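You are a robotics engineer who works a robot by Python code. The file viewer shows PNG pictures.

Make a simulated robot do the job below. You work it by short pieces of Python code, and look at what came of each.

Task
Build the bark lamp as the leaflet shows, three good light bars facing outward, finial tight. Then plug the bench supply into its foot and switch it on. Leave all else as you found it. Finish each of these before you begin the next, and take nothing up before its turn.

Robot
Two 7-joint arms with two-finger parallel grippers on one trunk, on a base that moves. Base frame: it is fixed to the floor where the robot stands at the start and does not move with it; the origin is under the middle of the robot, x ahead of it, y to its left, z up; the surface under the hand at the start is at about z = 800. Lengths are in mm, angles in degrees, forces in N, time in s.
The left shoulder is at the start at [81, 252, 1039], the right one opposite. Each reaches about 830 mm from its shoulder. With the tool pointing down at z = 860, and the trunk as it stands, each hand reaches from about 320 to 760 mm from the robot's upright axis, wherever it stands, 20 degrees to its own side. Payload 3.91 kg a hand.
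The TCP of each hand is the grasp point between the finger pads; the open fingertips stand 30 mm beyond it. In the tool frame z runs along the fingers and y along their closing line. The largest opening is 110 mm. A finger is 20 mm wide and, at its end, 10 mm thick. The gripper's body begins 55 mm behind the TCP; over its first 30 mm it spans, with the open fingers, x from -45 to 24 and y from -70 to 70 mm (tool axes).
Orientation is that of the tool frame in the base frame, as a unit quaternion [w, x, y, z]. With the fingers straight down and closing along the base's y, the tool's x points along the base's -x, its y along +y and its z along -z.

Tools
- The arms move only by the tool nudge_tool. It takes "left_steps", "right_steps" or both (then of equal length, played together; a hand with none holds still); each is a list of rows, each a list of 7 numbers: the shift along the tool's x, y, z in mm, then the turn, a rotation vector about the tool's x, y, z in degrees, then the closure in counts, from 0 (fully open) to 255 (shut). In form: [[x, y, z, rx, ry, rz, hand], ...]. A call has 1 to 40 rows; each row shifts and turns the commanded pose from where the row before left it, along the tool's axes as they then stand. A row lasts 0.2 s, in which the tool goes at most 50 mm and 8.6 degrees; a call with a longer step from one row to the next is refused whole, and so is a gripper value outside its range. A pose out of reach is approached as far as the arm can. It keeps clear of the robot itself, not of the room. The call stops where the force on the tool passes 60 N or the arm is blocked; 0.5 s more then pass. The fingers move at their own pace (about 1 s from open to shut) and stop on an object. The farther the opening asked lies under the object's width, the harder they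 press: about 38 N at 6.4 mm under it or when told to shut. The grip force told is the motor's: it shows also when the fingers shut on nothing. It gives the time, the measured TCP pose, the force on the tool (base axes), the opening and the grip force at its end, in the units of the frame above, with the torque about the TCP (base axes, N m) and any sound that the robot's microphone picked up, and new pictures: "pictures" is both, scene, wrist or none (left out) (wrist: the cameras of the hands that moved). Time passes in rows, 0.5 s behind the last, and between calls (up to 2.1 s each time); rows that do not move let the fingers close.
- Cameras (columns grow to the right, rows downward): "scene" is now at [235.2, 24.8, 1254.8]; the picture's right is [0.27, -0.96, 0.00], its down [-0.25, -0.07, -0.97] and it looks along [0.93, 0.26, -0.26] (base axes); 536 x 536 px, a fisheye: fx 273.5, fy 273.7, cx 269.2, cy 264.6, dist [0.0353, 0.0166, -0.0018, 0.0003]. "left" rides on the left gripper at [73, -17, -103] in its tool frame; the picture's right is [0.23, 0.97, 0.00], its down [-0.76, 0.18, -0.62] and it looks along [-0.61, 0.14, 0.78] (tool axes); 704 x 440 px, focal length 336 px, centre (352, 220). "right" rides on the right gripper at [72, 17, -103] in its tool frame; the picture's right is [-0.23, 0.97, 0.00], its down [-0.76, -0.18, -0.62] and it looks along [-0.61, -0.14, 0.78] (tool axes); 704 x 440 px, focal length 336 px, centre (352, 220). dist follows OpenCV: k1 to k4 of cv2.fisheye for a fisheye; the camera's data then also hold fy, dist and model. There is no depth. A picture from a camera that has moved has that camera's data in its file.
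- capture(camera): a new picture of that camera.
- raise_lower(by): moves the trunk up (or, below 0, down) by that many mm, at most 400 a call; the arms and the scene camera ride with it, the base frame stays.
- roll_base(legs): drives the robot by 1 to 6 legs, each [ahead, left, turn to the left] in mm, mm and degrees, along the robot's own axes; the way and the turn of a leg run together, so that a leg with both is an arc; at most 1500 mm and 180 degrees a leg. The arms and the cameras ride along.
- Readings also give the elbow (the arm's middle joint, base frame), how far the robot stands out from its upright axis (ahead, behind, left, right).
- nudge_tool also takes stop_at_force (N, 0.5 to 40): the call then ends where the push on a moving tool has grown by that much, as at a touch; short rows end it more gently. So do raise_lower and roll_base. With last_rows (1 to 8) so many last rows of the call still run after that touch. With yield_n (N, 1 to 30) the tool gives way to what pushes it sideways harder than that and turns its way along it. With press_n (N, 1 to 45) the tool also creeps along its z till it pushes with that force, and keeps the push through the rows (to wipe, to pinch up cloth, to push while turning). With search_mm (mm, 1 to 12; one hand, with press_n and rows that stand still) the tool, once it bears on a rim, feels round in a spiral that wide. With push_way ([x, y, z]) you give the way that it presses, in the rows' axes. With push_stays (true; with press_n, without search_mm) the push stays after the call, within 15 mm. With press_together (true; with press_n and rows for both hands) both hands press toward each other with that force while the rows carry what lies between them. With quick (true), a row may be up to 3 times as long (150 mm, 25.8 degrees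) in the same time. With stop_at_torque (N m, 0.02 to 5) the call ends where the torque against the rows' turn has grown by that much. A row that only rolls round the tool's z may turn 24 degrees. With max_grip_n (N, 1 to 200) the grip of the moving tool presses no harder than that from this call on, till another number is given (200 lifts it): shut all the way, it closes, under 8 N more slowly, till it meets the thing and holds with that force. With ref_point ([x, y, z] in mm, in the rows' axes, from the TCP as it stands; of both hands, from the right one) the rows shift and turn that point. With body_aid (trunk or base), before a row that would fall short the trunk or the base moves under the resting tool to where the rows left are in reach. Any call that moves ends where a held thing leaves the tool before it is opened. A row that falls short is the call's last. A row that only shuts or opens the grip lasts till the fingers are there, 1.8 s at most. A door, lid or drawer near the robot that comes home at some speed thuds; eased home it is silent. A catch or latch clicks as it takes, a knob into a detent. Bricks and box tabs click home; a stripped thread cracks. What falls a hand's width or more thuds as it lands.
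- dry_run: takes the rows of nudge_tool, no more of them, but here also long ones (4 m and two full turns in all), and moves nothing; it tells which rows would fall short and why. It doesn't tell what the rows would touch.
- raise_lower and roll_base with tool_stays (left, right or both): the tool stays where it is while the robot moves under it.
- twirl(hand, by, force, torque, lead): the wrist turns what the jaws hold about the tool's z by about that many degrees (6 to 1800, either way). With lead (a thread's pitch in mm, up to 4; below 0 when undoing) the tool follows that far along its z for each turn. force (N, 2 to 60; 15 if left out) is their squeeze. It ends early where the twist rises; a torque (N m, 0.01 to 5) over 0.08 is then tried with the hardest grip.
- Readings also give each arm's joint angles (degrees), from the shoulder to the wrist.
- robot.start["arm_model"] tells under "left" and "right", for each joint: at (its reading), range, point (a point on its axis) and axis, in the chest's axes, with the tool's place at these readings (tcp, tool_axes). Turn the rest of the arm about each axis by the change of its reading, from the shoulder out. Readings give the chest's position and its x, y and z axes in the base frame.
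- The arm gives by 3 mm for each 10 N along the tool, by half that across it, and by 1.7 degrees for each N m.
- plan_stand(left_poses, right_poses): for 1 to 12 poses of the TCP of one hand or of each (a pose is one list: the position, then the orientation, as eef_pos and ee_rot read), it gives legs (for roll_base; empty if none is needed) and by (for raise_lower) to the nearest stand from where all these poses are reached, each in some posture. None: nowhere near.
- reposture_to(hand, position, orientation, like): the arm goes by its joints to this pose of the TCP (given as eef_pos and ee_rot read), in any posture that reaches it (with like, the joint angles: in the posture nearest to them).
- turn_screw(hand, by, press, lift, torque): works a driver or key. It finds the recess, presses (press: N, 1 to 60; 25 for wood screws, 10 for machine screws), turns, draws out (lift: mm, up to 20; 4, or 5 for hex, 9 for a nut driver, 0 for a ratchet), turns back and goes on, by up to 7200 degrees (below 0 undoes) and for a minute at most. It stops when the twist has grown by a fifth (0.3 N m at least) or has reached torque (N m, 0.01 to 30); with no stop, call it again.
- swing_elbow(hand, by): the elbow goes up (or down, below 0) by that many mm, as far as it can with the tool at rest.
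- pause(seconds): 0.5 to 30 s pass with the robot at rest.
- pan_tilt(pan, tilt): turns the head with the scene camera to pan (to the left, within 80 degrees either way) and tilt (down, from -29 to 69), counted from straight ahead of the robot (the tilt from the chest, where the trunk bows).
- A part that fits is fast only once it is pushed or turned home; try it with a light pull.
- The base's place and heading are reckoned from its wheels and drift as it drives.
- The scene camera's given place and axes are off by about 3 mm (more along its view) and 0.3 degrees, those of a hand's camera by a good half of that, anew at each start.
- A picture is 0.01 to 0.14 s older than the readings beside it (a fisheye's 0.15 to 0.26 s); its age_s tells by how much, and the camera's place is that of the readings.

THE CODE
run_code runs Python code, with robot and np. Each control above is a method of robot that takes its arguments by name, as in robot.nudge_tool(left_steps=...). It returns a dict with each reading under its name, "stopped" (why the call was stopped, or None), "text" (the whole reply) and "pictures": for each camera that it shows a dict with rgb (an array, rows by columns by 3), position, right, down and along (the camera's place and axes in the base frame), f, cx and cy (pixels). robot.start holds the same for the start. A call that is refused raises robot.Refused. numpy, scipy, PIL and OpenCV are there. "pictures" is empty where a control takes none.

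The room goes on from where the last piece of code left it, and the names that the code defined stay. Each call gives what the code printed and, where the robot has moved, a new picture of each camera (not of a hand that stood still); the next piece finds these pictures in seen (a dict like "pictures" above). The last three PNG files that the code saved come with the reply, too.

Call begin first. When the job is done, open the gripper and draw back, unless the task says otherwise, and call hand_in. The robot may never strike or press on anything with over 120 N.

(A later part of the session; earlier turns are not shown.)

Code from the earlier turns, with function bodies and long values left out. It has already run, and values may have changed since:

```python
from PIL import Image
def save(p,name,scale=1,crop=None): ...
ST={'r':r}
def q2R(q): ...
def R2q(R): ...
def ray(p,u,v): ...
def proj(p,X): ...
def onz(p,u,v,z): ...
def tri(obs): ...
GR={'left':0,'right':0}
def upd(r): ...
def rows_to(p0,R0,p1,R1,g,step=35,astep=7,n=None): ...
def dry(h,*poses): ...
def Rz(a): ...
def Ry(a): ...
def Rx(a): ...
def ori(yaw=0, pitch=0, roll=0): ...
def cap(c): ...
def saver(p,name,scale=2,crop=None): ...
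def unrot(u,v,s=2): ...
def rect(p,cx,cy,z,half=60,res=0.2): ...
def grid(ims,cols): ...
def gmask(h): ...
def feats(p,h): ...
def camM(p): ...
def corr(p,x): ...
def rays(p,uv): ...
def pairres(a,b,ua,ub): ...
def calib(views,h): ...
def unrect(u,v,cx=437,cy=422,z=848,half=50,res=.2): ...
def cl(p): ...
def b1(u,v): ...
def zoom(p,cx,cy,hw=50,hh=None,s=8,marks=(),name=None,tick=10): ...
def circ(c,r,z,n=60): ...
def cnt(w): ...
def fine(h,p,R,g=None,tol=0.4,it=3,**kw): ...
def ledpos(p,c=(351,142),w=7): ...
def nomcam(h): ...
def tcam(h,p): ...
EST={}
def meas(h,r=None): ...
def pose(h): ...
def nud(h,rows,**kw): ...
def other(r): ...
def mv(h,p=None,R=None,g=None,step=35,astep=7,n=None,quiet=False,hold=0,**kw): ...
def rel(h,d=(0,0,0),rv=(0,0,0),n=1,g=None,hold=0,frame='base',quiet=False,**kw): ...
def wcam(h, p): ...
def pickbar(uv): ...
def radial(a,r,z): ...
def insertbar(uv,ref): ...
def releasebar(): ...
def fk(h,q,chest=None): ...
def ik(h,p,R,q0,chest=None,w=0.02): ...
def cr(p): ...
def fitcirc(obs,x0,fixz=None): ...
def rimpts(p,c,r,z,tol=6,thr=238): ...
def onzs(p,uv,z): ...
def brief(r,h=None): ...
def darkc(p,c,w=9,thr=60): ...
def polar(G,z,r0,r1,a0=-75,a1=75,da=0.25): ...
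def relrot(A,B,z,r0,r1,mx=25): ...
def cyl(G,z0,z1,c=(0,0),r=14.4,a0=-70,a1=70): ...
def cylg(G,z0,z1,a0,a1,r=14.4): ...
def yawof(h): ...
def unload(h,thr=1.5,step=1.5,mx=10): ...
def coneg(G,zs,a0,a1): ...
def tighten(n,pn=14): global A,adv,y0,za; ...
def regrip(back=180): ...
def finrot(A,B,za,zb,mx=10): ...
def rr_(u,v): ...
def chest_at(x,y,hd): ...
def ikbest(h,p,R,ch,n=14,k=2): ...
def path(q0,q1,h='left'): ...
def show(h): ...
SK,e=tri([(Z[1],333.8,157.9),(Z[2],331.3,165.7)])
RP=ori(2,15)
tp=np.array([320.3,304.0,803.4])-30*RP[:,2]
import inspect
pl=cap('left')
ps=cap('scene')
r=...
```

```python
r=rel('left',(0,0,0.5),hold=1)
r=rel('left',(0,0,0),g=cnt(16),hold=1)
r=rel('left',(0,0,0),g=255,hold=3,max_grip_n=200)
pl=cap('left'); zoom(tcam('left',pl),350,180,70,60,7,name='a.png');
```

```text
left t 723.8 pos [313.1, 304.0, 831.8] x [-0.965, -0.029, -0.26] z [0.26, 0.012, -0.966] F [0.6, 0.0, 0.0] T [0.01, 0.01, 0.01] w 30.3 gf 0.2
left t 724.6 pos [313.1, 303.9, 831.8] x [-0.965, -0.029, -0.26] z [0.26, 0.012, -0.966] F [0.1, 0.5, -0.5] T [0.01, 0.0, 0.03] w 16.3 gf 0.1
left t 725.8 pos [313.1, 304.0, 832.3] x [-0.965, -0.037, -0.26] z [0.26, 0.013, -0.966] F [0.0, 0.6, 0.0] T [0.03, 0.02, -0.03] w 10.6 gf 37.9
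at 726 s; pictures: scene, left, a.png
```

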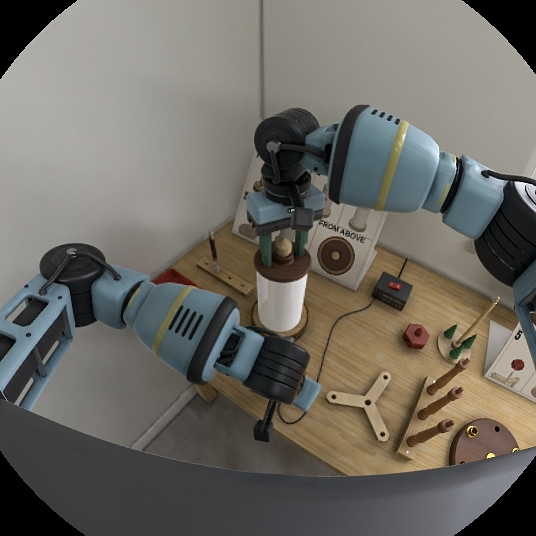

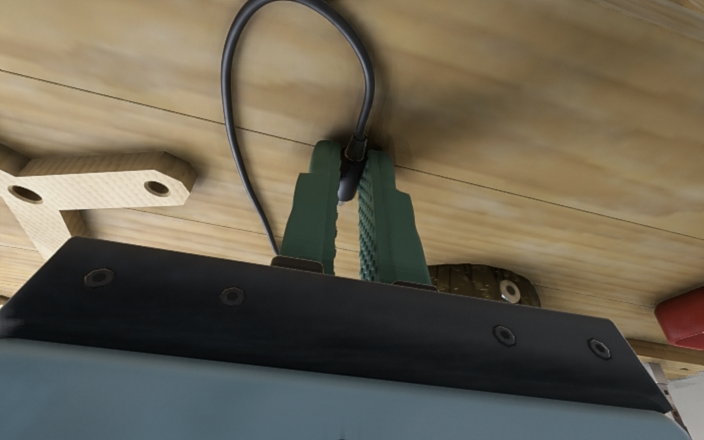

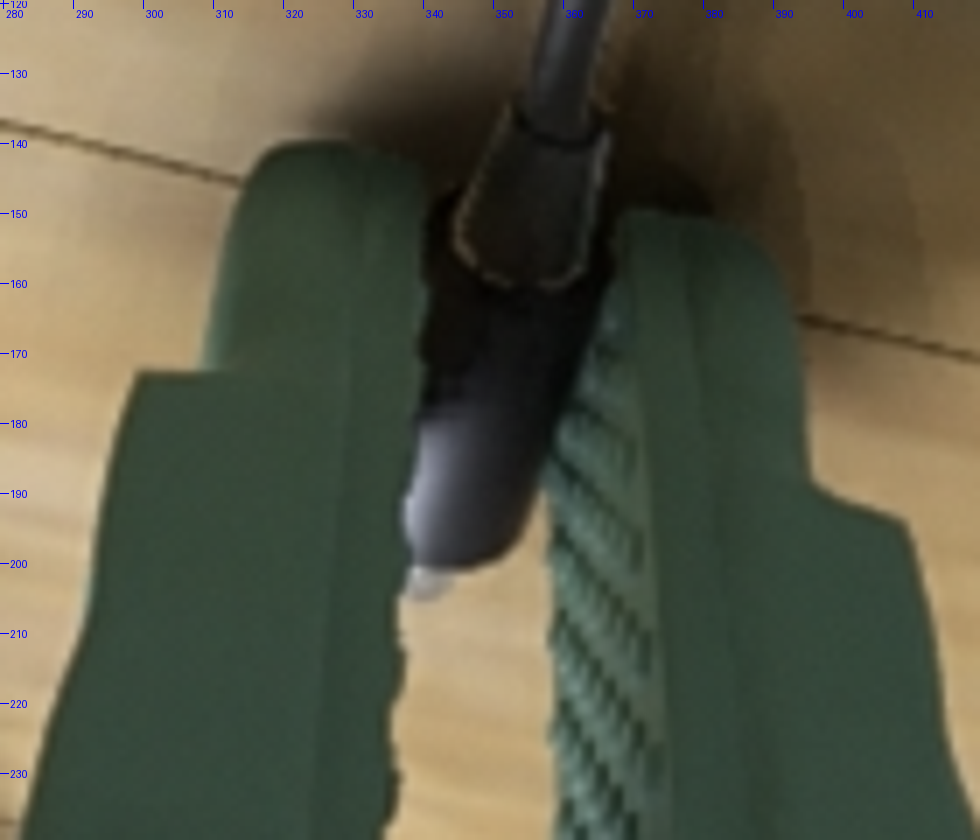

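```python
p,R=pose('left'); print(p,R)
tipW=np.array([342.8,304.5,805.9]); faceW=np.array([334.2,304.3,805.9])
tipT=R.T@(tipW-p); faceT=R.T@(faceW-p); print(tipT,faceT)
tipT[1]=0; faceT[1]=0
axT=R.T@np.array([np.cos(np.radians(2)),np.sin(np.radians(2)),0]); axT[1]=0; axT/=np.linalg.norm(axT); print(axT)
pl0=pl
r=rel('left',(0,0,30),n=4,hold=1)
pl=cap('left')
def ring(c,a,r,n=40):
    a=a/np.linalg.norm(a); u=np.cross(a,[0,1,0.01]); u/=np.linalg.norm(u); v=np.cross(a,u)
    t=np.linspace(0,2*np.pi,n)
    return c+r*(np.outer(np.cos(t),u)+np.outer(np.sin(t),v))
m=[ring(tipT,axT,2.75),ring(faceT,axT,6),ring(faceT-23.4*axT,axT,6)]
A=zoom(tcam('left',pl0),350,175,35,45,10,marks=m);B=zoom(tcam('left',pl),350,175,35,45,10,marks=m)
Image.fromarray(np.hstack([A,B])).save('a.png')
```

```text
[313.   303.98 832.12] [[-0.97 -0.03  0.26]
 [-0.03  1.    0.01]
 [-0.26  0.   -0.97]]
[-21.98  -0.56  33.06] [-13.67  -0.47  30.82]
[-0.97  0.    0.26]
left t 727.1 pos [313.3, 305.0, 862.4] x [-0.965, -0.037, -0.26] z [0.26, 0.013, -0.966] F [0.3, 0.3, 0.1] T [-0.01, 0.01, 0.0] w 10.6 gf 37.8
at 727 s; pictures: scene, left, a.png
```

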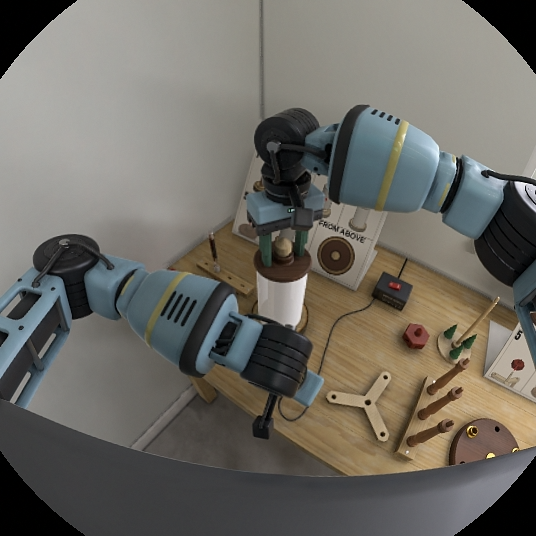

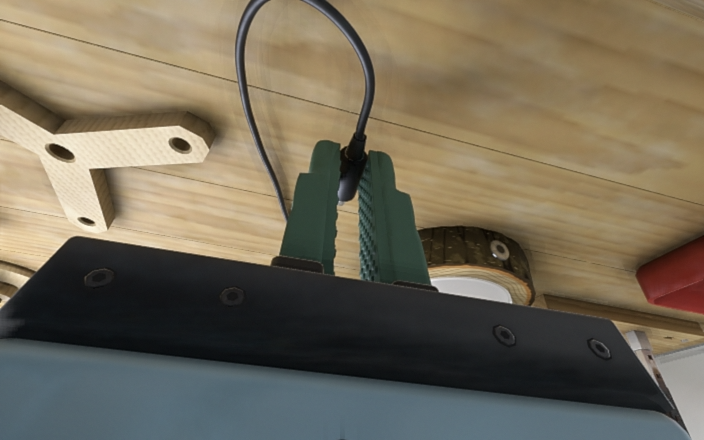

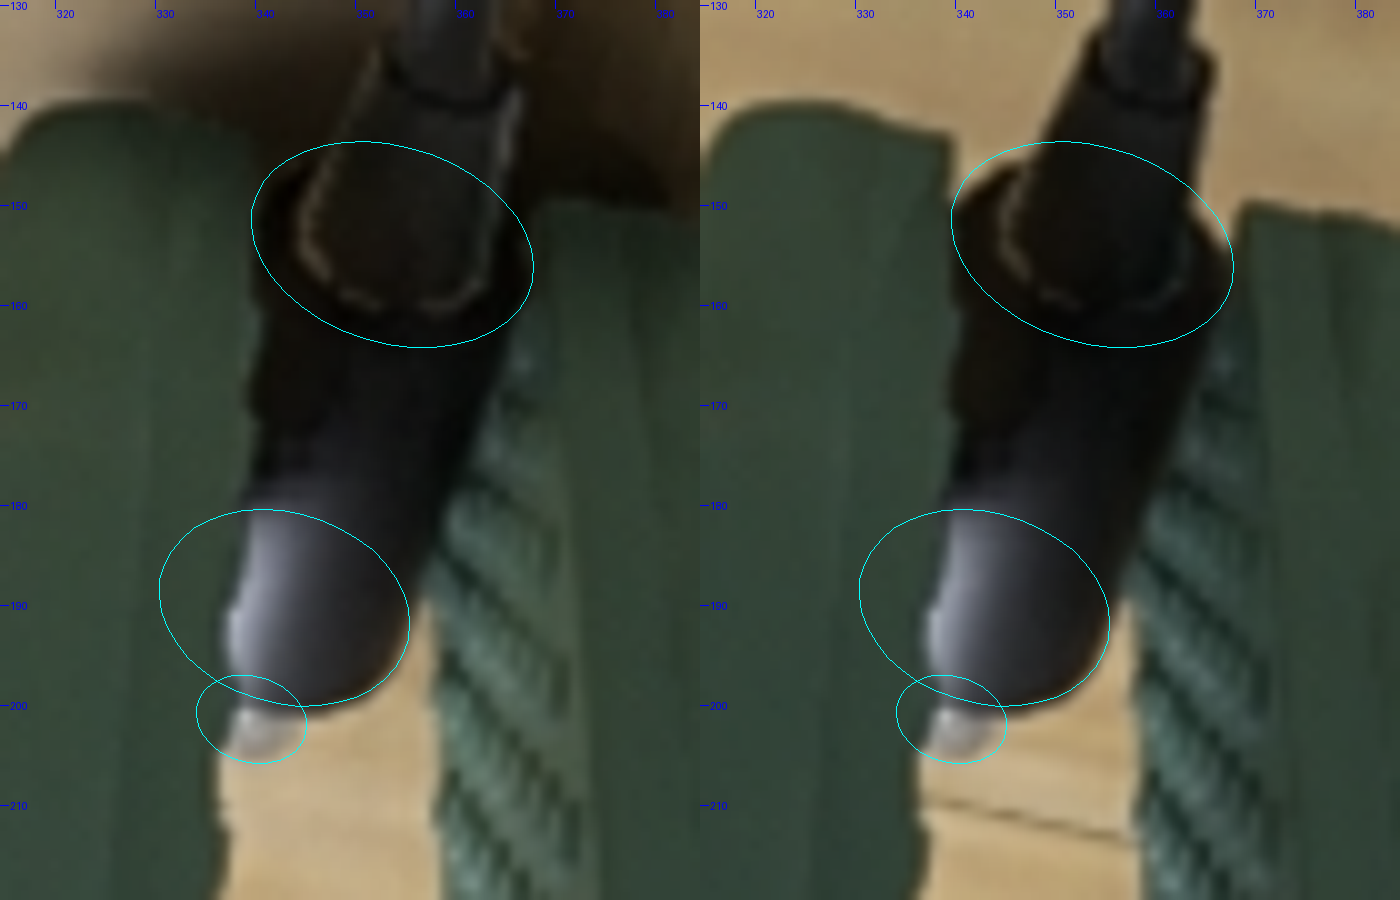

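```python
RI=ori(-6,15); din=np.array([np.cos(np.radians(-6)),np.sin(np.radians(-6)),0]); lat=np.array([-din[1],din[0],0])
print(RI@axT)
def tcp_for(tip,R=RI): return np.asarray(tip)-R@tipT
pA=tcp_for(SK-32*din+[0,0,12]); pB=tcp_for(SK-25*din); pC=tcp_for(SK+9*din)
print(pA,pB,pC)
r=dry('left',(pA,RI),(pB,RI),(pC,RI))
if 'every row' in r['text']:
    r=mv('left',pA,RI,step=10,astep=2,stop_at_force=6,hold=1)
    show('left')
pl=cap('left'); cam=wcam('left',pl)
u,v=proj(cam,SK); print(u,v)
zoom(cam,u,v,50,45,9,marks=[SK,ring(SK,din,6)],name='a.png');
```

```text
[ 0.99 -0.1  -0.  ]
[318.61 431.39 853.49] [325.57 430.65 841.49] [359.38 427.1  841.49]
every row is in reach
left t 732.7 pos [317.6, 432.2, 852.5] x [-0.961, 0.096, -0.258] z [0.257, -0.023, -0.966] F [0.5, 0.1, -0.5] T [-0.04, 0.05, -0.01] w 10.6 gf 38.1
   J [106.7, 33.4, -105.6, 116.8, 63.0, -65.9, 53.2] elbow [75.8, 659.4, 1122.5]
330.44985950570685 220.07022700753382
at 733 s; pictures: scene, left, a.png
```

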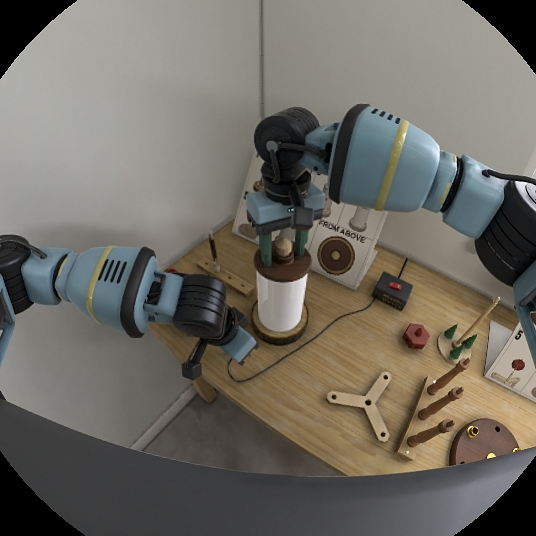

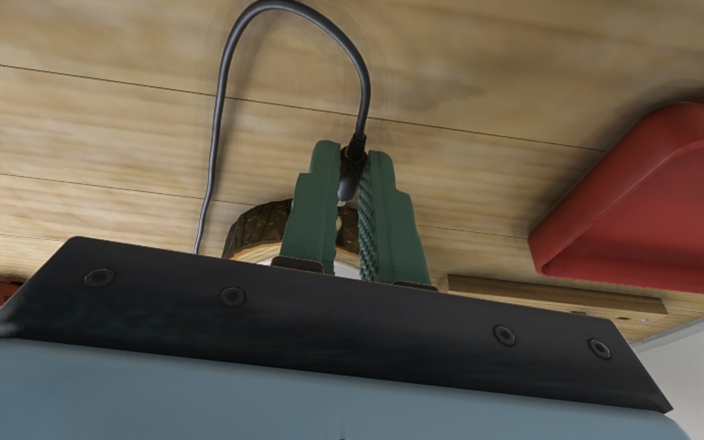

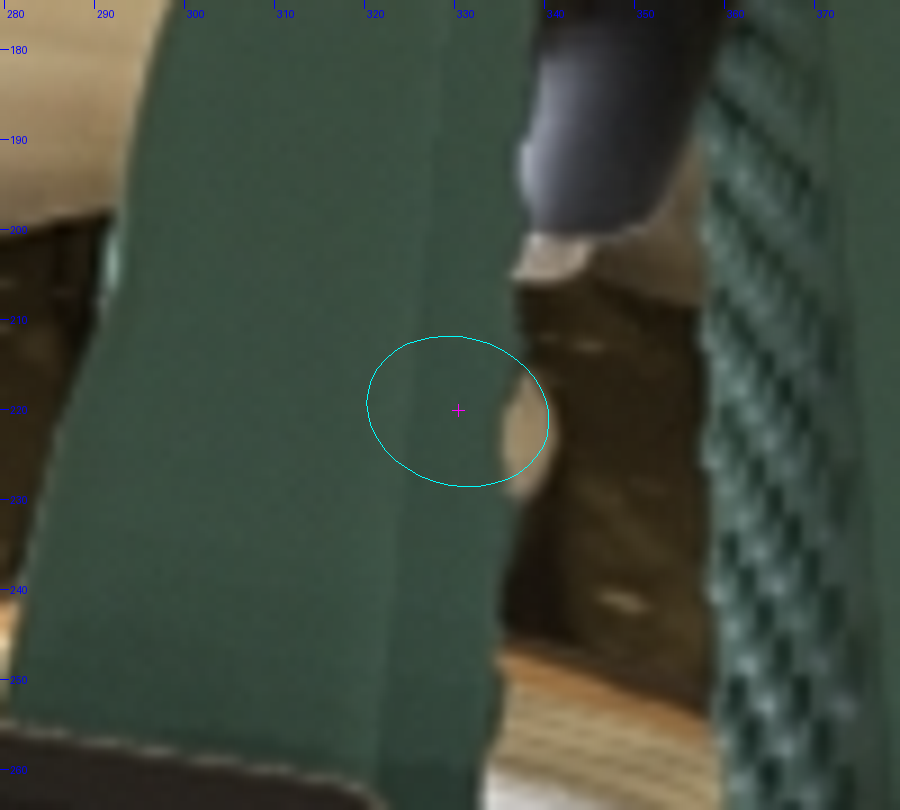

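```python
print(meas('right')[0])
r=nud('right',[[0,0,0,0,0,0,GR['right']]]*10,press_n=25,push_stays=True); brief(r,'right'); print(r['text'][:300])
obs=[]
for dl,dz,db in((-6,0,25),(22,0,20),(-26,0,20)):
    r=mv('left',tcp_for(SK-db*din+dl*lat+[0,0,dz+2]),RI,step=10,hold=2,stop_at_force=6)
    pl=cap('left'); cam=wcam('left',pl); obs.append(cam)
    print('rightF',r['right_wrist_force'],r['right_eef_pos'])
ims=[]
for cam in obs:
    u,v=proj(cam,SK); print(u,v)
    ims.append(zoom(cam,u,v,22,22,12,marks=[SK,ring(SK,din,6.5)],tick=5))
Image.fromarray(np.hstack(ims)).save('a.png')
```

```text
[ 447.5  418.2 1032.6]
right t 734.9 pos [447.5, 418.1, 1032.6] x [-0.5, -0.866, -0.006] z [0.004, 0.005, -1.0] F [1.3, -0.8, 24.2] T [-0.2, 0.05, 0.02] w 52.9 gf 0.1
t: 734.9
left_eef_pos: [317.2, 430.1, 853.3]
left_ee_rot: [0.13, 0.049, 0.99, -0.005]
left_wrist_force: [-0.1, 0.0, -0.5]
left_mean force: [-0.06, -0.07, -0.21]
left_torque: [-0.02, 0.01, -0.01]
left_width: 10.6
left_gripper_force: 37.6
left_joint angles: [106.7, 33.4, -105.6, 116.8, 63.0, -66.0, 53
left t 736.7 pos [325.0, 425.0, 842.9] x [-0.961, 0.096, -0.258] z [0.257, -0.023, -0.966] F [0.2, 0.4, 0.0] T [0.0, -0.01, 0.0] w 10.6 gf 37.9
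rightF [2.0, -1.1, 23.9] [447.4, 418.1, 1032.6]
left t 738.4 pos [332.1, 452.1, 843.9] x [-0.96, 0.103, -0.262] z [0.261, -0.028, -0.965] F [-0.2, 0.3, 0.0] T [-0.02, -0.01, 0.03] w 10.6 gf 38.0
rightF [1.3, -0.4, 23.8] [447.4, 418.1, 1032.6]
left t 740.9 pos [327.7, 403.4, 843.7] x [-0.96, 0.104, -0.258] z [0.256, -0.034, -0.966] F [0.1, 0.3, -0.2] T [0.01, 0.05, 0.0] w 10.6 gf 37.4
rightF [1.6, -1.3, 24.4] [447.4, 418.1, 1032.6]
341.8772525557781 228.60593838479681
292.4831035653496 214.49596072565868
380.16273841108364 229.38247543039668
at 741 s; pictures: scene, left, a.png
```

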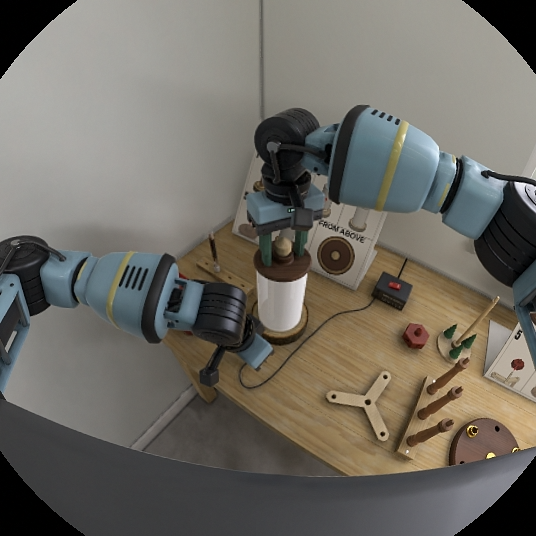

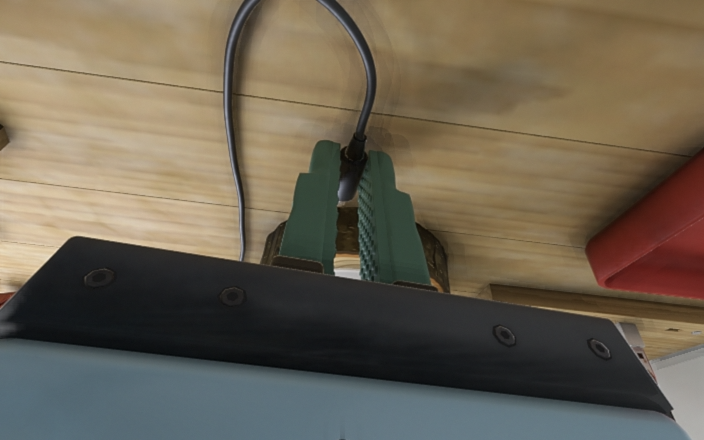

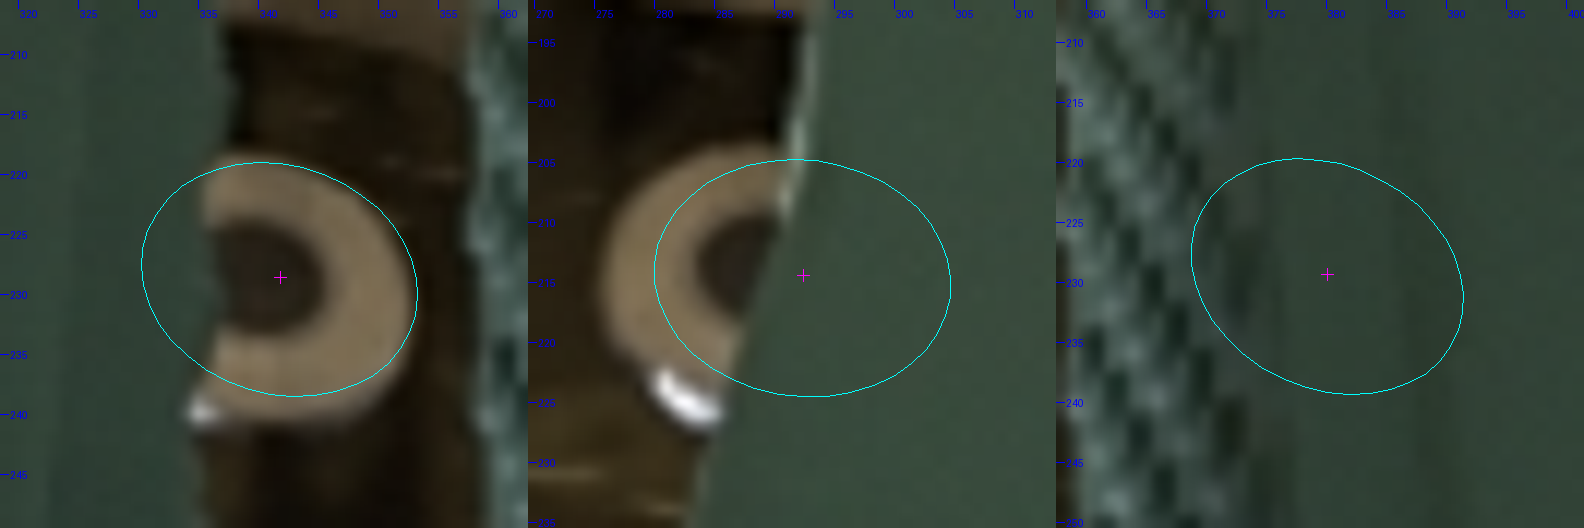

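```python
print(tri([(obs[0],340.0,228.5),(obs[1],289,213.5)]))
r=mv('left',tcp_for(SK-16*din-10.5*lat),RI,step=10,hold=2,stop_at_force=6)
r=mv('left',tcp_for(SK-16*din-10.5*lat),RI,hold=2)
pl=cap('left'); cam=wcam('left',pl); obs.append(cam)
u,v=proj(cam,SK); print(u,v)
zoom(cam,u,v,26,36,14,marks=[SK,ring(SK,din,7),ring(SK,din,3)],tick=5,name='a.png');
```

```text
(array([375.4 , 423.76, 818.44]), [array([ 0.1, -0.2]), array([-0.1,  0.2])])
left t 742.1 pos [333.5, 419.4, 839.9] x [-0.961, 0.103, -0.256] z [0.255, -0.03, -0.967] F [-0.1, 0.3, 0.6] T [-0.02, -0.04, 0.01] w 10.6 gf 38.5
left t 742.8 pos [334.3, 420.3, 841.9] x [-0.961, 0.103, -0.256] z [0.255, -0.03, -0.967] F [-0.2, -0.4, 0.7] T [-0.04, 0.02, -0.01] w 10.6 gf 37.9
353.0563452287829 223.00069670308685
at 743 s; pictures: scene, left, a.png
```

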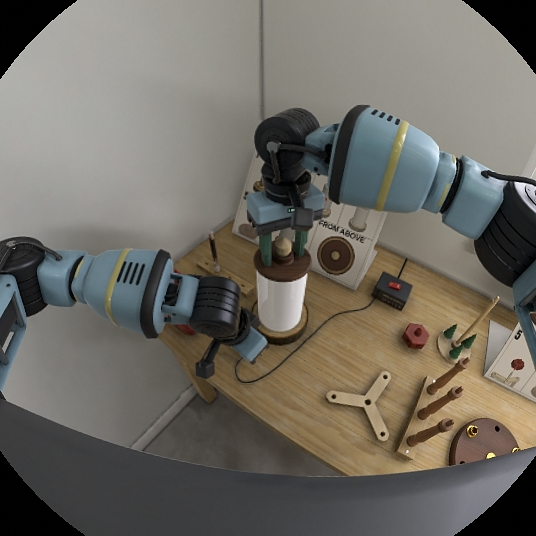

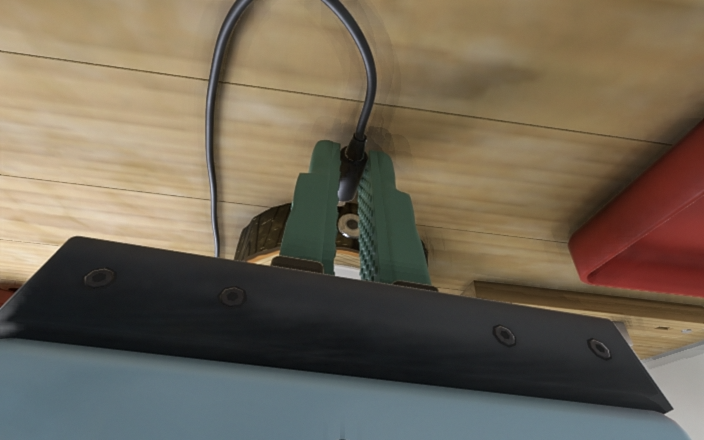

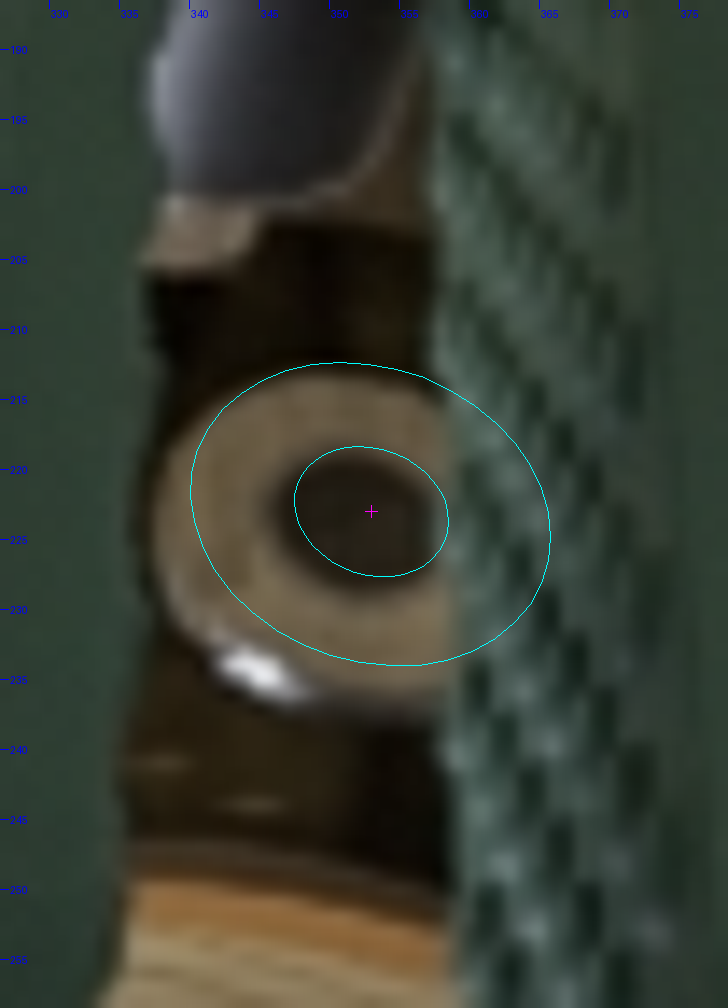

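```python
def onplane(cam,u,v,P,n):
    d=cam['along']+(u-cam['cx'])/cam['f']*cam['right']+(v-cam['cy'])/cam['f']*cam['down']
    o=cam['position']; return o+d*((P-o)@n)/(d@n)
S1=onplane(cam,351.6,224.0,SK,din); print(S1,onplane(obs[0],340,228.5,SK,din),onplane(obs[1],289,213.5,SK,din))
p,R=pose('left'); tip=p+R@tipT; print(tip)
S1[2]=min(S1[2],815.7)
d=S1-6*din-tip; print(d)
r=rel('left',d,n=4,hold=2,stop_at_force=3)
p,R=pose('left'); print(p+R@tipT)
pl=cap('left'); cam=wcam('left',pl)
u,v=proj(cam,S1); print(u,v)
zoom(cam,u+5,v-5,26,30,14,marks=[S1,ring(S1,din,7.2),ring(S1,din,3.1)],tick=5,name='a.png');
```

```text
[379.98 424.18 816.07] [379.94 423.88 815.39] [379.86 423.04 814.99]
[363.29 416.44 815.36]
[10.72  8.37  0.34]
left t 744.2 pos [343.9, 429.2, 842.1] x [-0.961, 0.103, -0.256] z [0.255, -0.03, -0.967] F [0.4, -0.4, 0.3] T [-0.01, 0.01, 0.02] w 10.6 gf 38.0
[373.84 425.16 815.73]
336.7766920131227 208.8507860806195
at 744 s; pictures: scene, left, a.png
```

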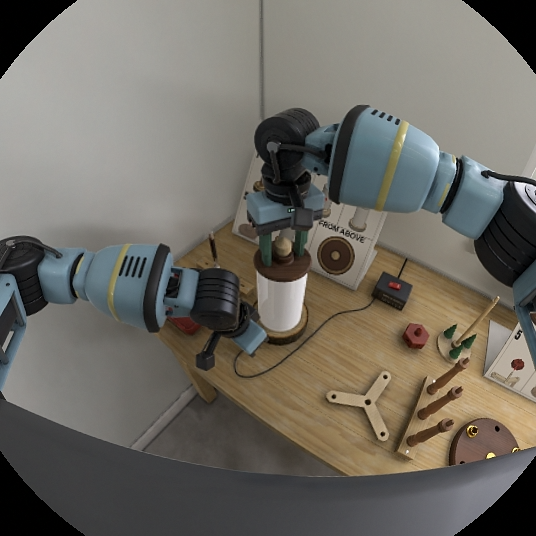

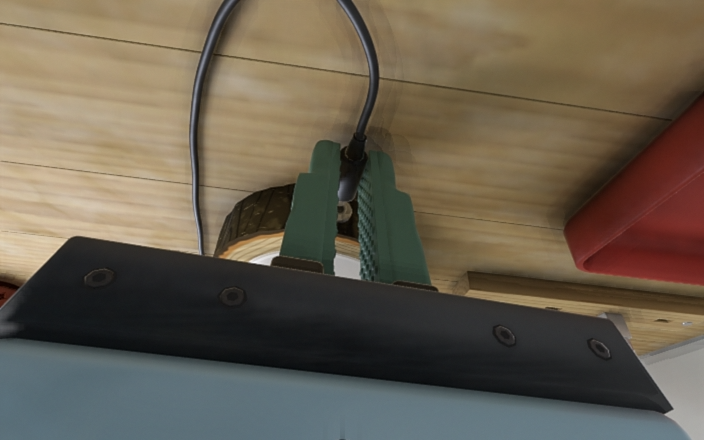

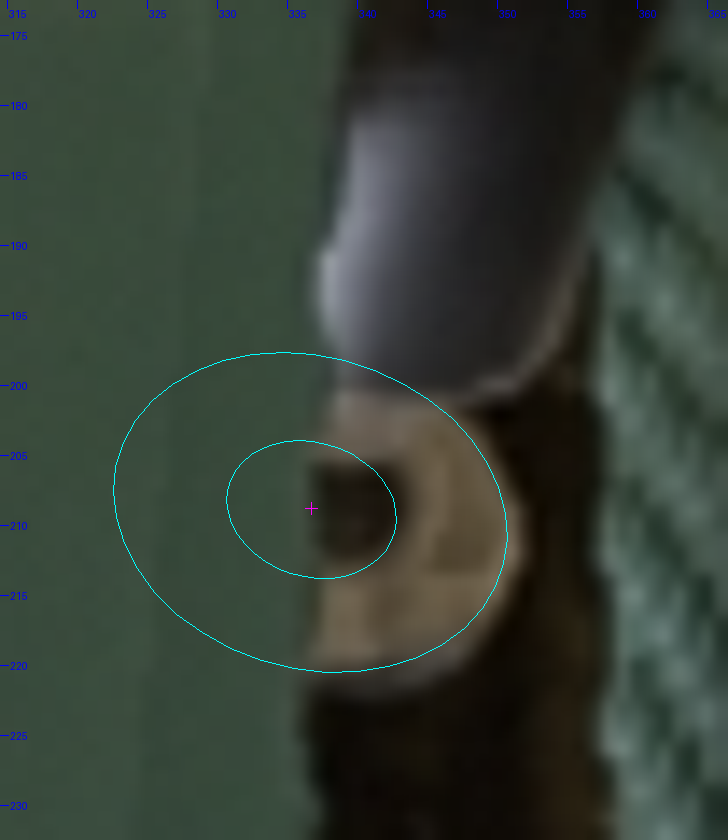

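```python
def prog():
    p,R=meas('left'); t=p+R@tipT-S1; r=ST['r']
    print('in %.1f lat %.1f dz %.1f'%(t@din,t@lat,t[2]),'F',r['left_wrist_force'],'T',r['left_torque'],'RF',r['right_wrist_force'],r['right_eef_pos'],[l for l in r['text'].split('\n') if 'heard' in l or 'sound' in l])
r=rel('left',15*din+[0,0,-0.2],n=20,stop_at_force=5); prog()
pl=cap('left'); cam=wcam('left',pl)
zoom(cam,342,200,30,40,12,tick=5,name='a.png');
```

```text
left t 747.6 pos [351.5, 428.3, 842.6] x [-0.962, 0.102, -0.254] z [0.253, -0.025, -0.967] F [0.1, 0.5, 0.4] T [0.02, -0.02, 0.0] w 10.6 gf 38.9
  STOPPED stopped in row 14 (left hand): the force on the tool changed by as much as was asked; the commanded pose now lies on the row's line, as far along as the tool got
in 0.9 lat 1.2 dz 0.5 F [0.1, 0.5, 0.4] T [0.02, -0.02, 0.0] RF [0.3, -1.7, 24.5] [447.4, 418.2, 1032.6] []
at 748 s; pictures: scene, left, a.png
```

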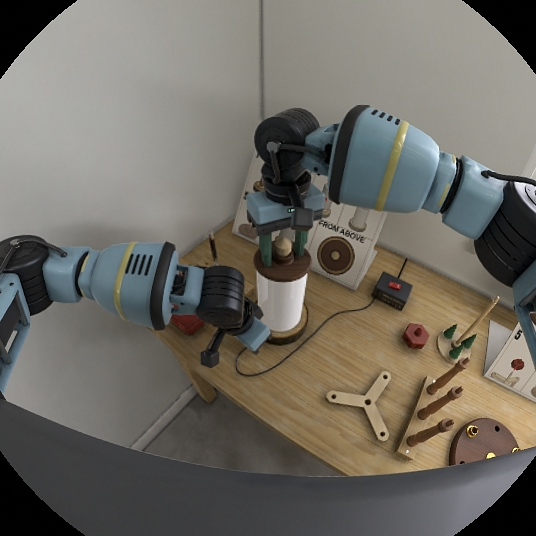

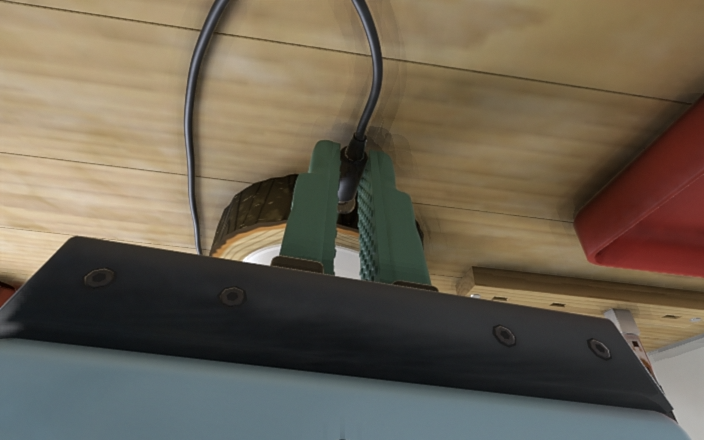

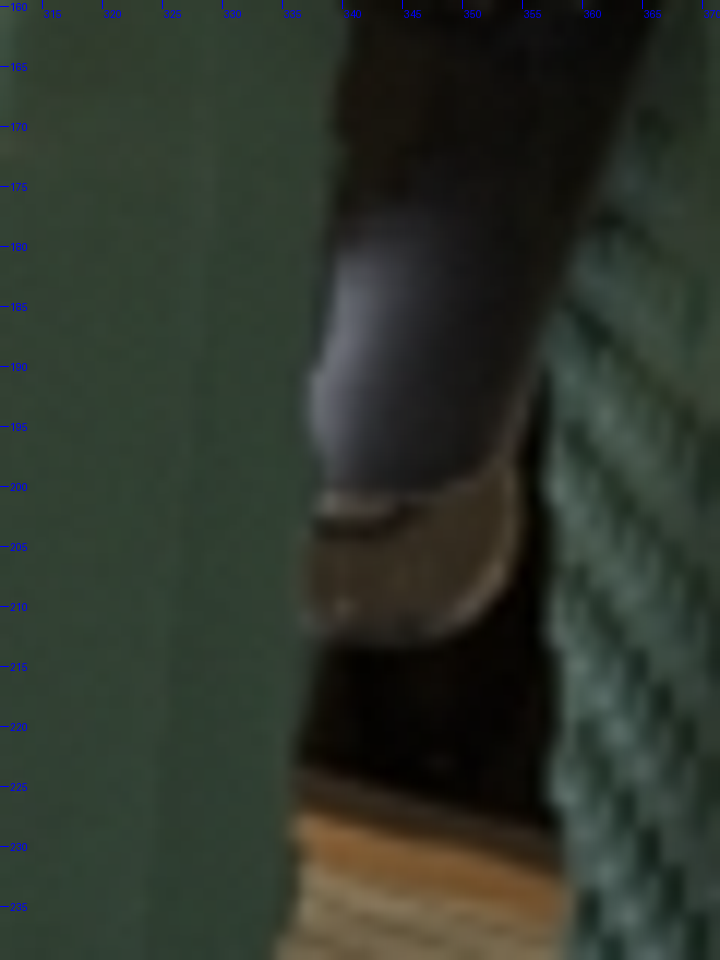

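```python
for i in range(8):
    r=rel('left',1.0*din,hold=2,quiet=True); prog()
    F=np.array(r['left_mean force']); print('   mean',F@din,F@lat,F[2])
    if -F@din>14 or abs(F@lat)>6 or abs(F[2])>6: break
pl=cap('left'); cam=wcam('left',pl)
zoom(cam,342,200,30,40,12,tick=5,name='a.png');
```

```text
in 0.8 lat 1.3 dz 0.4 F [-3.1, -0.1, -0.7] T [0.01, 0.14, 0.0] RF [1.0, -1.3, 23.4] [447.4, 418.2, 1032.6] []
   mean -2.0507456139509737 0.18666126234664934 -1.5
in 0.8 lat 1.4 dz 0.4 F [-2.8, 0.9, -0.7] T [0.0, 0.09, 0.06] RF [1.1, -0.9, 23.9] [447.4, 418.2, 1032.6] []
   mean -2.8725853357220394 -0.22148022258138014 -1.41
in 1.0 lat 1.2 dz 0.5 F [-5.8, 0.4, 0.6] T [0.05, 0.2, 0.0] RF [2.1, -1.9, 24.7] [447.4, 418.2, 1032.6] []
   mean -5.62770840405966 0.9268215140339986 0.05
in 3.4 lat -0.9 dz 0.0 F [-6.9, 0.1, -0.5] T [0.04, 0.2, 0.01] RF [2.8, -0.5, 23.5] [447.4, 418.1, 1032.6] []
   mean -6.787268032542389 -0.1905063107305118 -0.21
in 3.9 lat -0.8 dz 0.0 F [-8.3, 1.4, 0.6] T [0.03, 0.19, 0.02] RF [1.7, -2.1, 24.8] [447.4, 418.2, 1032.6] []
   mean -7.945331928094774 1.5479665863311698 0.21
in 3.0 lat -0.1 dz -0.7 F [-10.5, 2.0, 2.4] T [0.06, 0.17, 0.05] RF [4.1, -1.0, 24.4] [447.4, 418.1, 1032.6] []
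   mean -9.828801970930991 0.3344425454739069 2.26
in 3.3 lat -0.2 dz -0.7 F [-11.9, 2.6, 2.7] T [0.03, 0.19, 0.02] RF [4.6, -0.9, 23.8] [447.4, 418.1, 1032.6] []
   mean -10.560984572686355 0.8909572691665911 2.72
left t 753.1 pos [357.5, 427.2, 841.4] x [-0.963, 0.099, -0.252] z [0.251, -0.029, -0.968] F [-7.7, 1.0, 1.9] T [0.08, 0.14, 0.04] w 10.6 gf 37.9
  | heard: snap
in 6.9 lat 0.6 dz -0.7 F [-7.7, 1.0, 1.9] T [0.08, 0.14, 0.04] RF [2.4, -0.5, 23.4] [447.4, 418.1, 1032.6] ['heard: snap']
   mean -8.420641898492704 1.2868527566700059 1.74
at 753 s; pictures: scene, left, a.png
```

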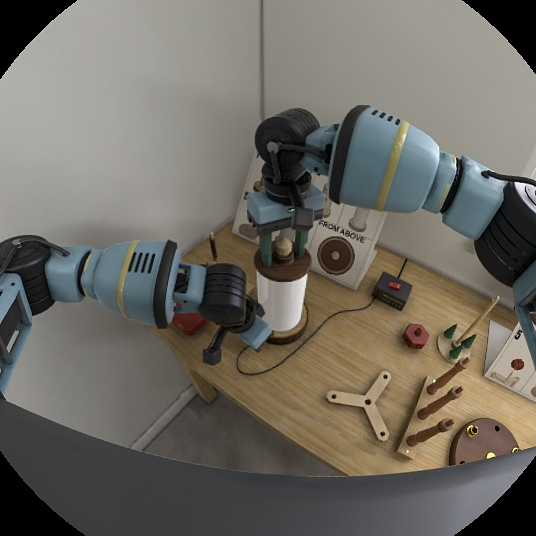

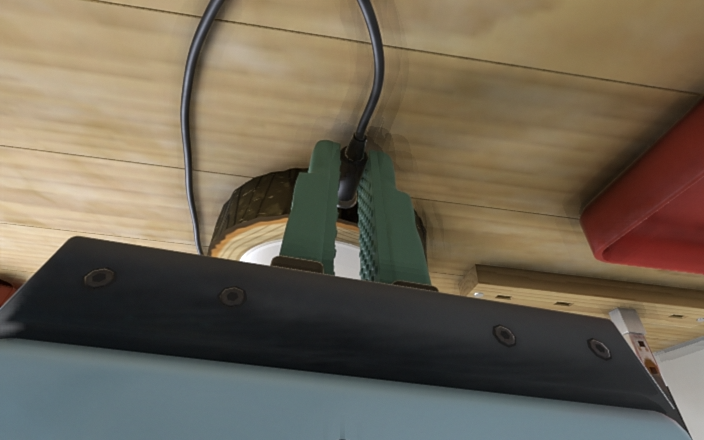

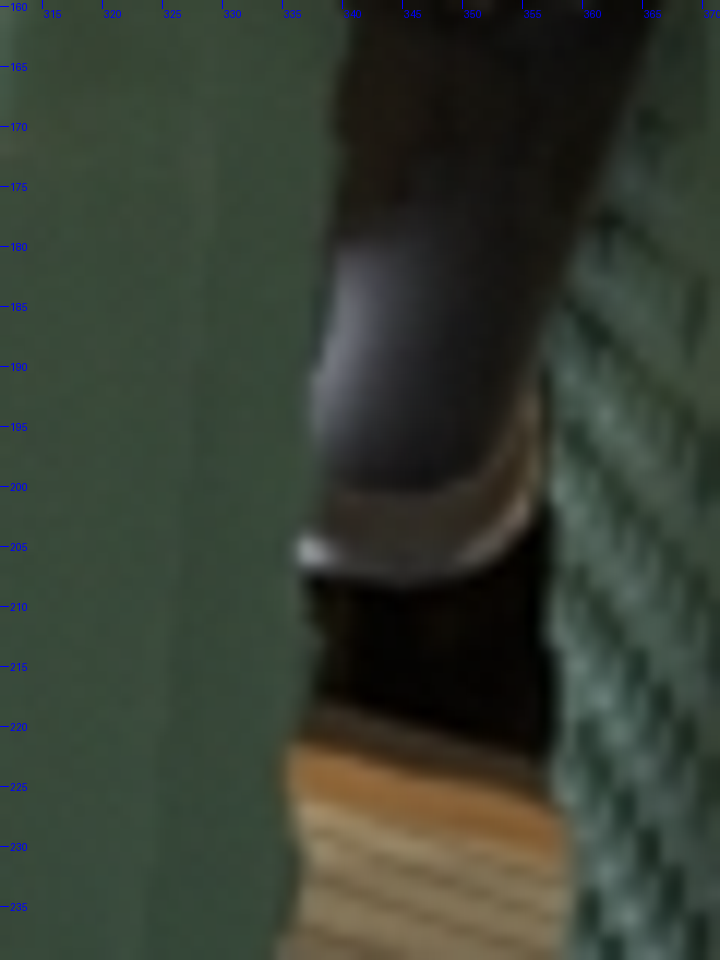

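```python
for i in range(6):
    r=rel('left',0.8*din+[0,0,0.05],hold=2,quiet=True); prog()
    F=np.array(r['left_mean force']); print('   mean',F@din,F@lat,F[2])
    if -F@din>15.5 or abs(F@lat)>6 or abs(F[2])>6: break
pl=cap('left'); cam=wcam('left',pl)
tc=tcam('left',pl)
zoom(tc,342,200,30,40,12,tick=5,marks=[ring(faceT,axT,6),ring(faceT,axT,7.3),ring(faceT+3*axT,axT,7.3)],name='a.png');
```

```text
in 6.3 lat 0.6 dz -0.2 F [-8.2, 1.8, 2.1] T [0.01, 0.16, -0.01] RF [2.7, -0.8, 24.2] [447.4, 418.1, 1032.6] []
   mean -7.806158922516238 1.1805011124179914 1.97
in 8.6 lat 0.8 dz -0.7 F [-9.0, 2.0, 2.7] T [0.07, 0.14, 0.01] RF [3.2, -1.0, 23.8] [447.4, 418.1, 1032.6] []
   mean -8.502861906533623 1.0167789329148127 1.94
in 8.6 lat 0.8 dz -0.8 F [-11.0, 1.7, 2.7] T [-0.01, 0.18, 0.07] RF [4.0, -0.6, 24.1] [447.4, 418.1, 1032.6] []
   mean -11.078256077823902 0.0724035507261115 3.24
in 8.6 lat 0.8 dz -0.8 F [-13.5, 2.3, 2.8] T [0.02, 0.24, 0.03] RF [4.5, -0.8, 23.6] [447.5, 418.1, 1032.6] []
   mean -12.967249961991005 0.34645118450404105 3.22
in 8.7 lat 0.8 dz -0.8 F [-12.7, 3.1, 3.2] T [0.07, 0.24, 0.01] RF [3.1, -1.6, 23.3] [447.5, 418.1, 1032.6] []
   mean -13.376944358924794 1.2787335993982936 3.63
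in 8.7 lat 0.7 dz -0.8 F [-16.9, 2.9, 4.8] T [0.08, 0.28, 0.03] RF [4.1, -0.5, 25.1] [447.5, 418.1, 1032.6] []
   mean -16.794276018401472 1.9351209310389637 3.71
at 757 s; pictures: scene, a.png
```

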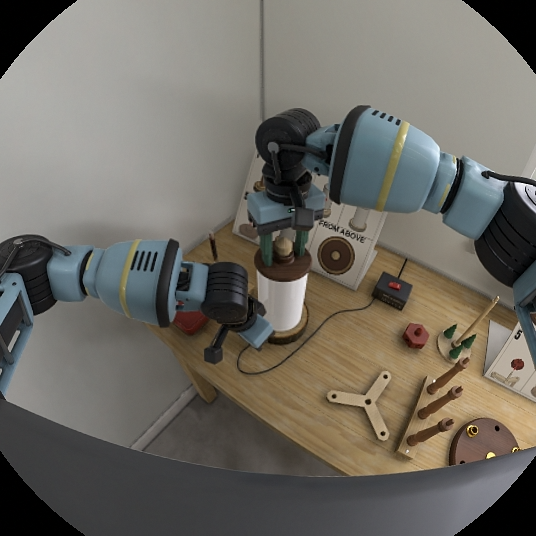

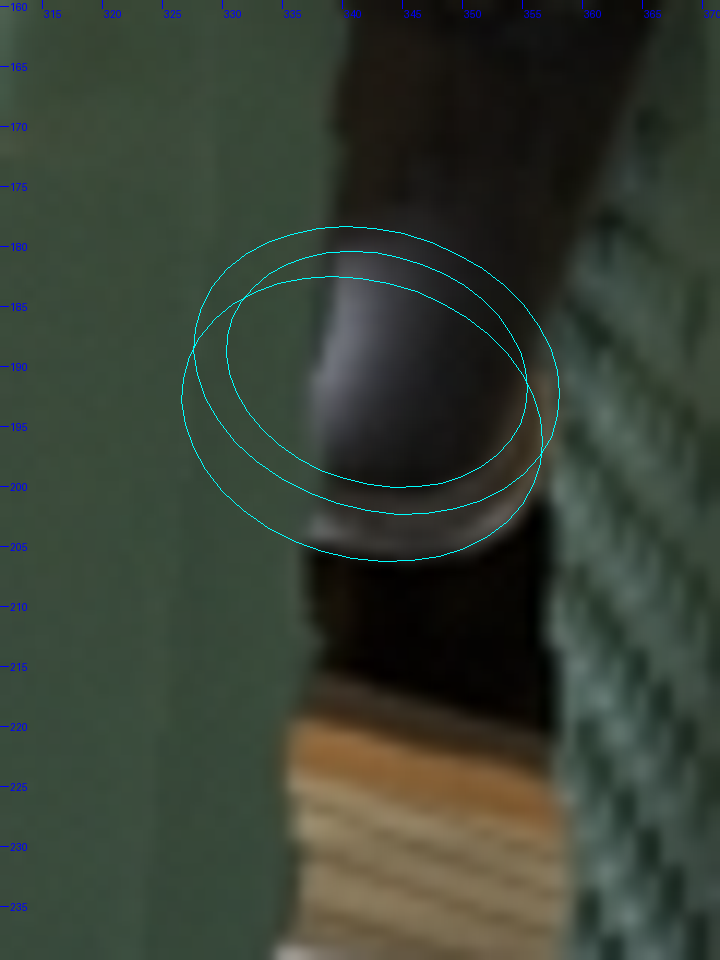

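```python
for i in range(10):
    F=np.array(ST['r']['left_mean force'])
    if np.linalg.norm(F)<2: break
    d=F*0.13; 
    if np.linalg.norm(d)>1.2: d*=1.2/np.linalg.norm(d)
    r=rel('left',d,hold=2,quiet=True); prog()
r=rel('left',(0,0,0),g=cnt(26),hold=3); prog()
EST.pop('left',None)
r=rel('left',-8*din+[0,0,25],n=4,stop_at_force=5,hold=1)
pl=cap('left'); cam=wcam('left',pl)
u,v=proj(cam,S1); zoom(cam,u,v-10,45,50,9,tick=10,marks=[ring(S1,din,6),ring(S1-23.4*din,din,6)],name='a.png');
```

```text
in 8.7 lat 0.7 dz -0.8 F [-13.6, 1.9, 3.3] T [0.08, 0.23, 0.03] RF [3.6, -0.9, 25.4] [447.5, 418.1, 1032.6] []
in 8.7 lat 0.7 dz -0.8 F [-10.7, 0.7, 1.5] T [0.07, 0.21, 0.02] RF [2.1, -0.9, 26.2] [447.5, 418.1, 1032.6] []
in 8.7 lat 0.9 dz -0.9 F [-7.0, 1.3, 0.2] T [0.03, 0.16, 0.03] RF [2.0, -0.5, 25.6] [447.5, 418.1, 1032.6] []
in 8.7 lat 0.8 dz -0.8 F [-6.0, 1.3, -0.3] T [0.02, 0.14, 0.01] RF [1.5, -1.1, 25.9] [447.6, 418.1, 1032.6] []
in 8.7 lat 0.9 dz -0.7 F [-3.5, 0.6, -1.1] T [0.0, 0.1, 0.02] RF [2.0, -1.5, 26.4] [447.6, 418.1, 1032.6] []
in 8.7 lat 0.8 dz -0.7 F [-2.2, -0.7, -2.2] T [0.0, 0.1, -0.02] RF [1.0, -0.3, 26.6] [447.6, 418.1, 1032.6] []
in 8.7 lat 0.8 dz -0.7 F [-1.8, -1.2, -1.7] T [-0.02, 0.11, -0.04] RF [1.1, -2.0, 25.8] [447.6, 418.1, 1032.6] []
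in 8.7 lat 0.9 dz -0.7 F [-0.2, -0.1, 0.2] T [0.0, 0.06, 0.0] RF [1.6, -0.7, 26.2] [447.6, 418.1, 1032.6] []
left t 764.1 pos [358.9, 427.1, 840.9] x [-0.96, 0.099, -0.262] z [0.26, -0.031, -0.965] F [-0.3, -0.4, -0.2] T [0.0, 0.04, 0.03] w 25.9 gf 0.0
in 8.6 lat 0.6 dz -0.9 F [-0.3, -0.4, -0.2] T [0.0, 0.04, 0.03] RF [2.1, -0.5, 26.7] [447.6, 418.1, 1032.6] []
left t 765.6 pos [350.8, 427.6, 866.3] x [-0.96, 0.099, -0.262] z [0.26, -0.031, -0.965] F [-1.0, -0.4, -0.3] T [-0.02, -0.02, -0.04] w 25.9 gf 0.1
at 766 s; pictures: scene, left, a.png
```

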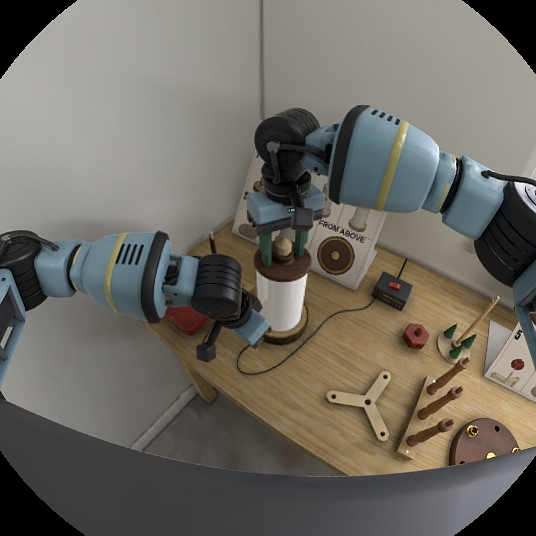

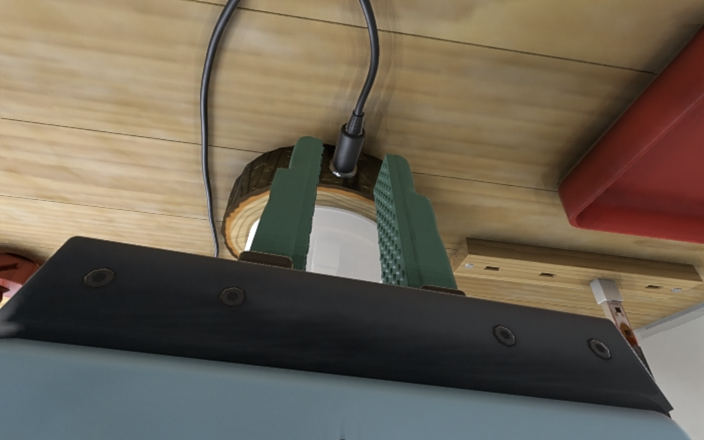

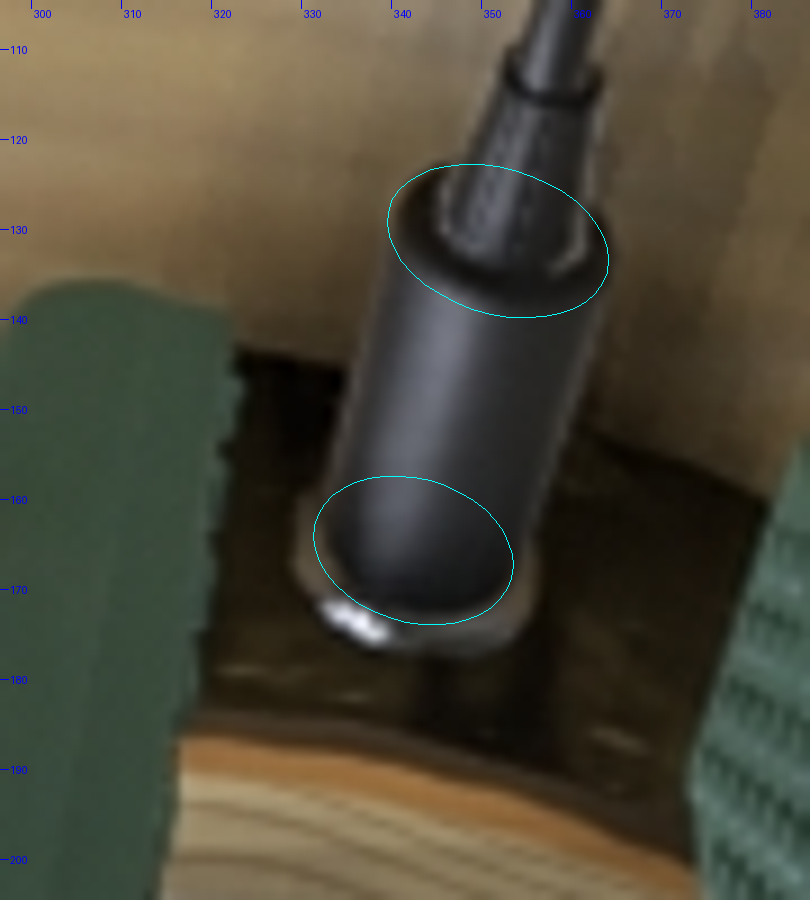

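```python
p,R=pose('left')
pL=np.array([300,425,925.])
r=dry('left',(pL,RI))
if 'every row' in r['text']:
    r=mv('left',pL,RI,step=12,stop_at_force=8); show('left')
EST.pop('right',None)
r=unload('right',mx=12)
EST.pop('right',None)
r=rel('right',(0,0,70),n=7,stop_at_force=6,hold=1); show('right')
```

```text
every row is in reach
left t 769.1 pos [300.7, 424.8, 925.3] x [-0.96, 0.099, -0.26] z [0.259, -0.025, -0.966] F [0.0, -1.0, -0.8] T [0.0, 0.01, 0.01] w 25.9 gf 0.0
   J [112.3, 36.1, -99.7, 124.3, 70.8, -73.1, 54.2] elbow [64.3, 669.2, 1156.2]
right t 776.1 pos [446.9, 417.0, 1034.9] x [-0.5, -0.866, -0.003] z [0.001, 0.003, -1.0] F [0.4, 0.4, 0.4] T [-0.02, 0.04, -0.03] w 53.0 gf 0.1
right t 779.3 pos [448.5, 417.3, 1105.0] x [-0.5, -0.866, -0.003] z [0.001, 0.003, -1.0] F [0.0, 0.6, -0.7] T [-0.04, -0.01, 0.01] w 53.0 gf 0.0
   J [126.7, 5.2, -87.3, 68.8, -79.3, 98.1, -144.0] elbow [452.0, 112.4, 1244.8]
at 779 s; pictures: scene, right, left
```

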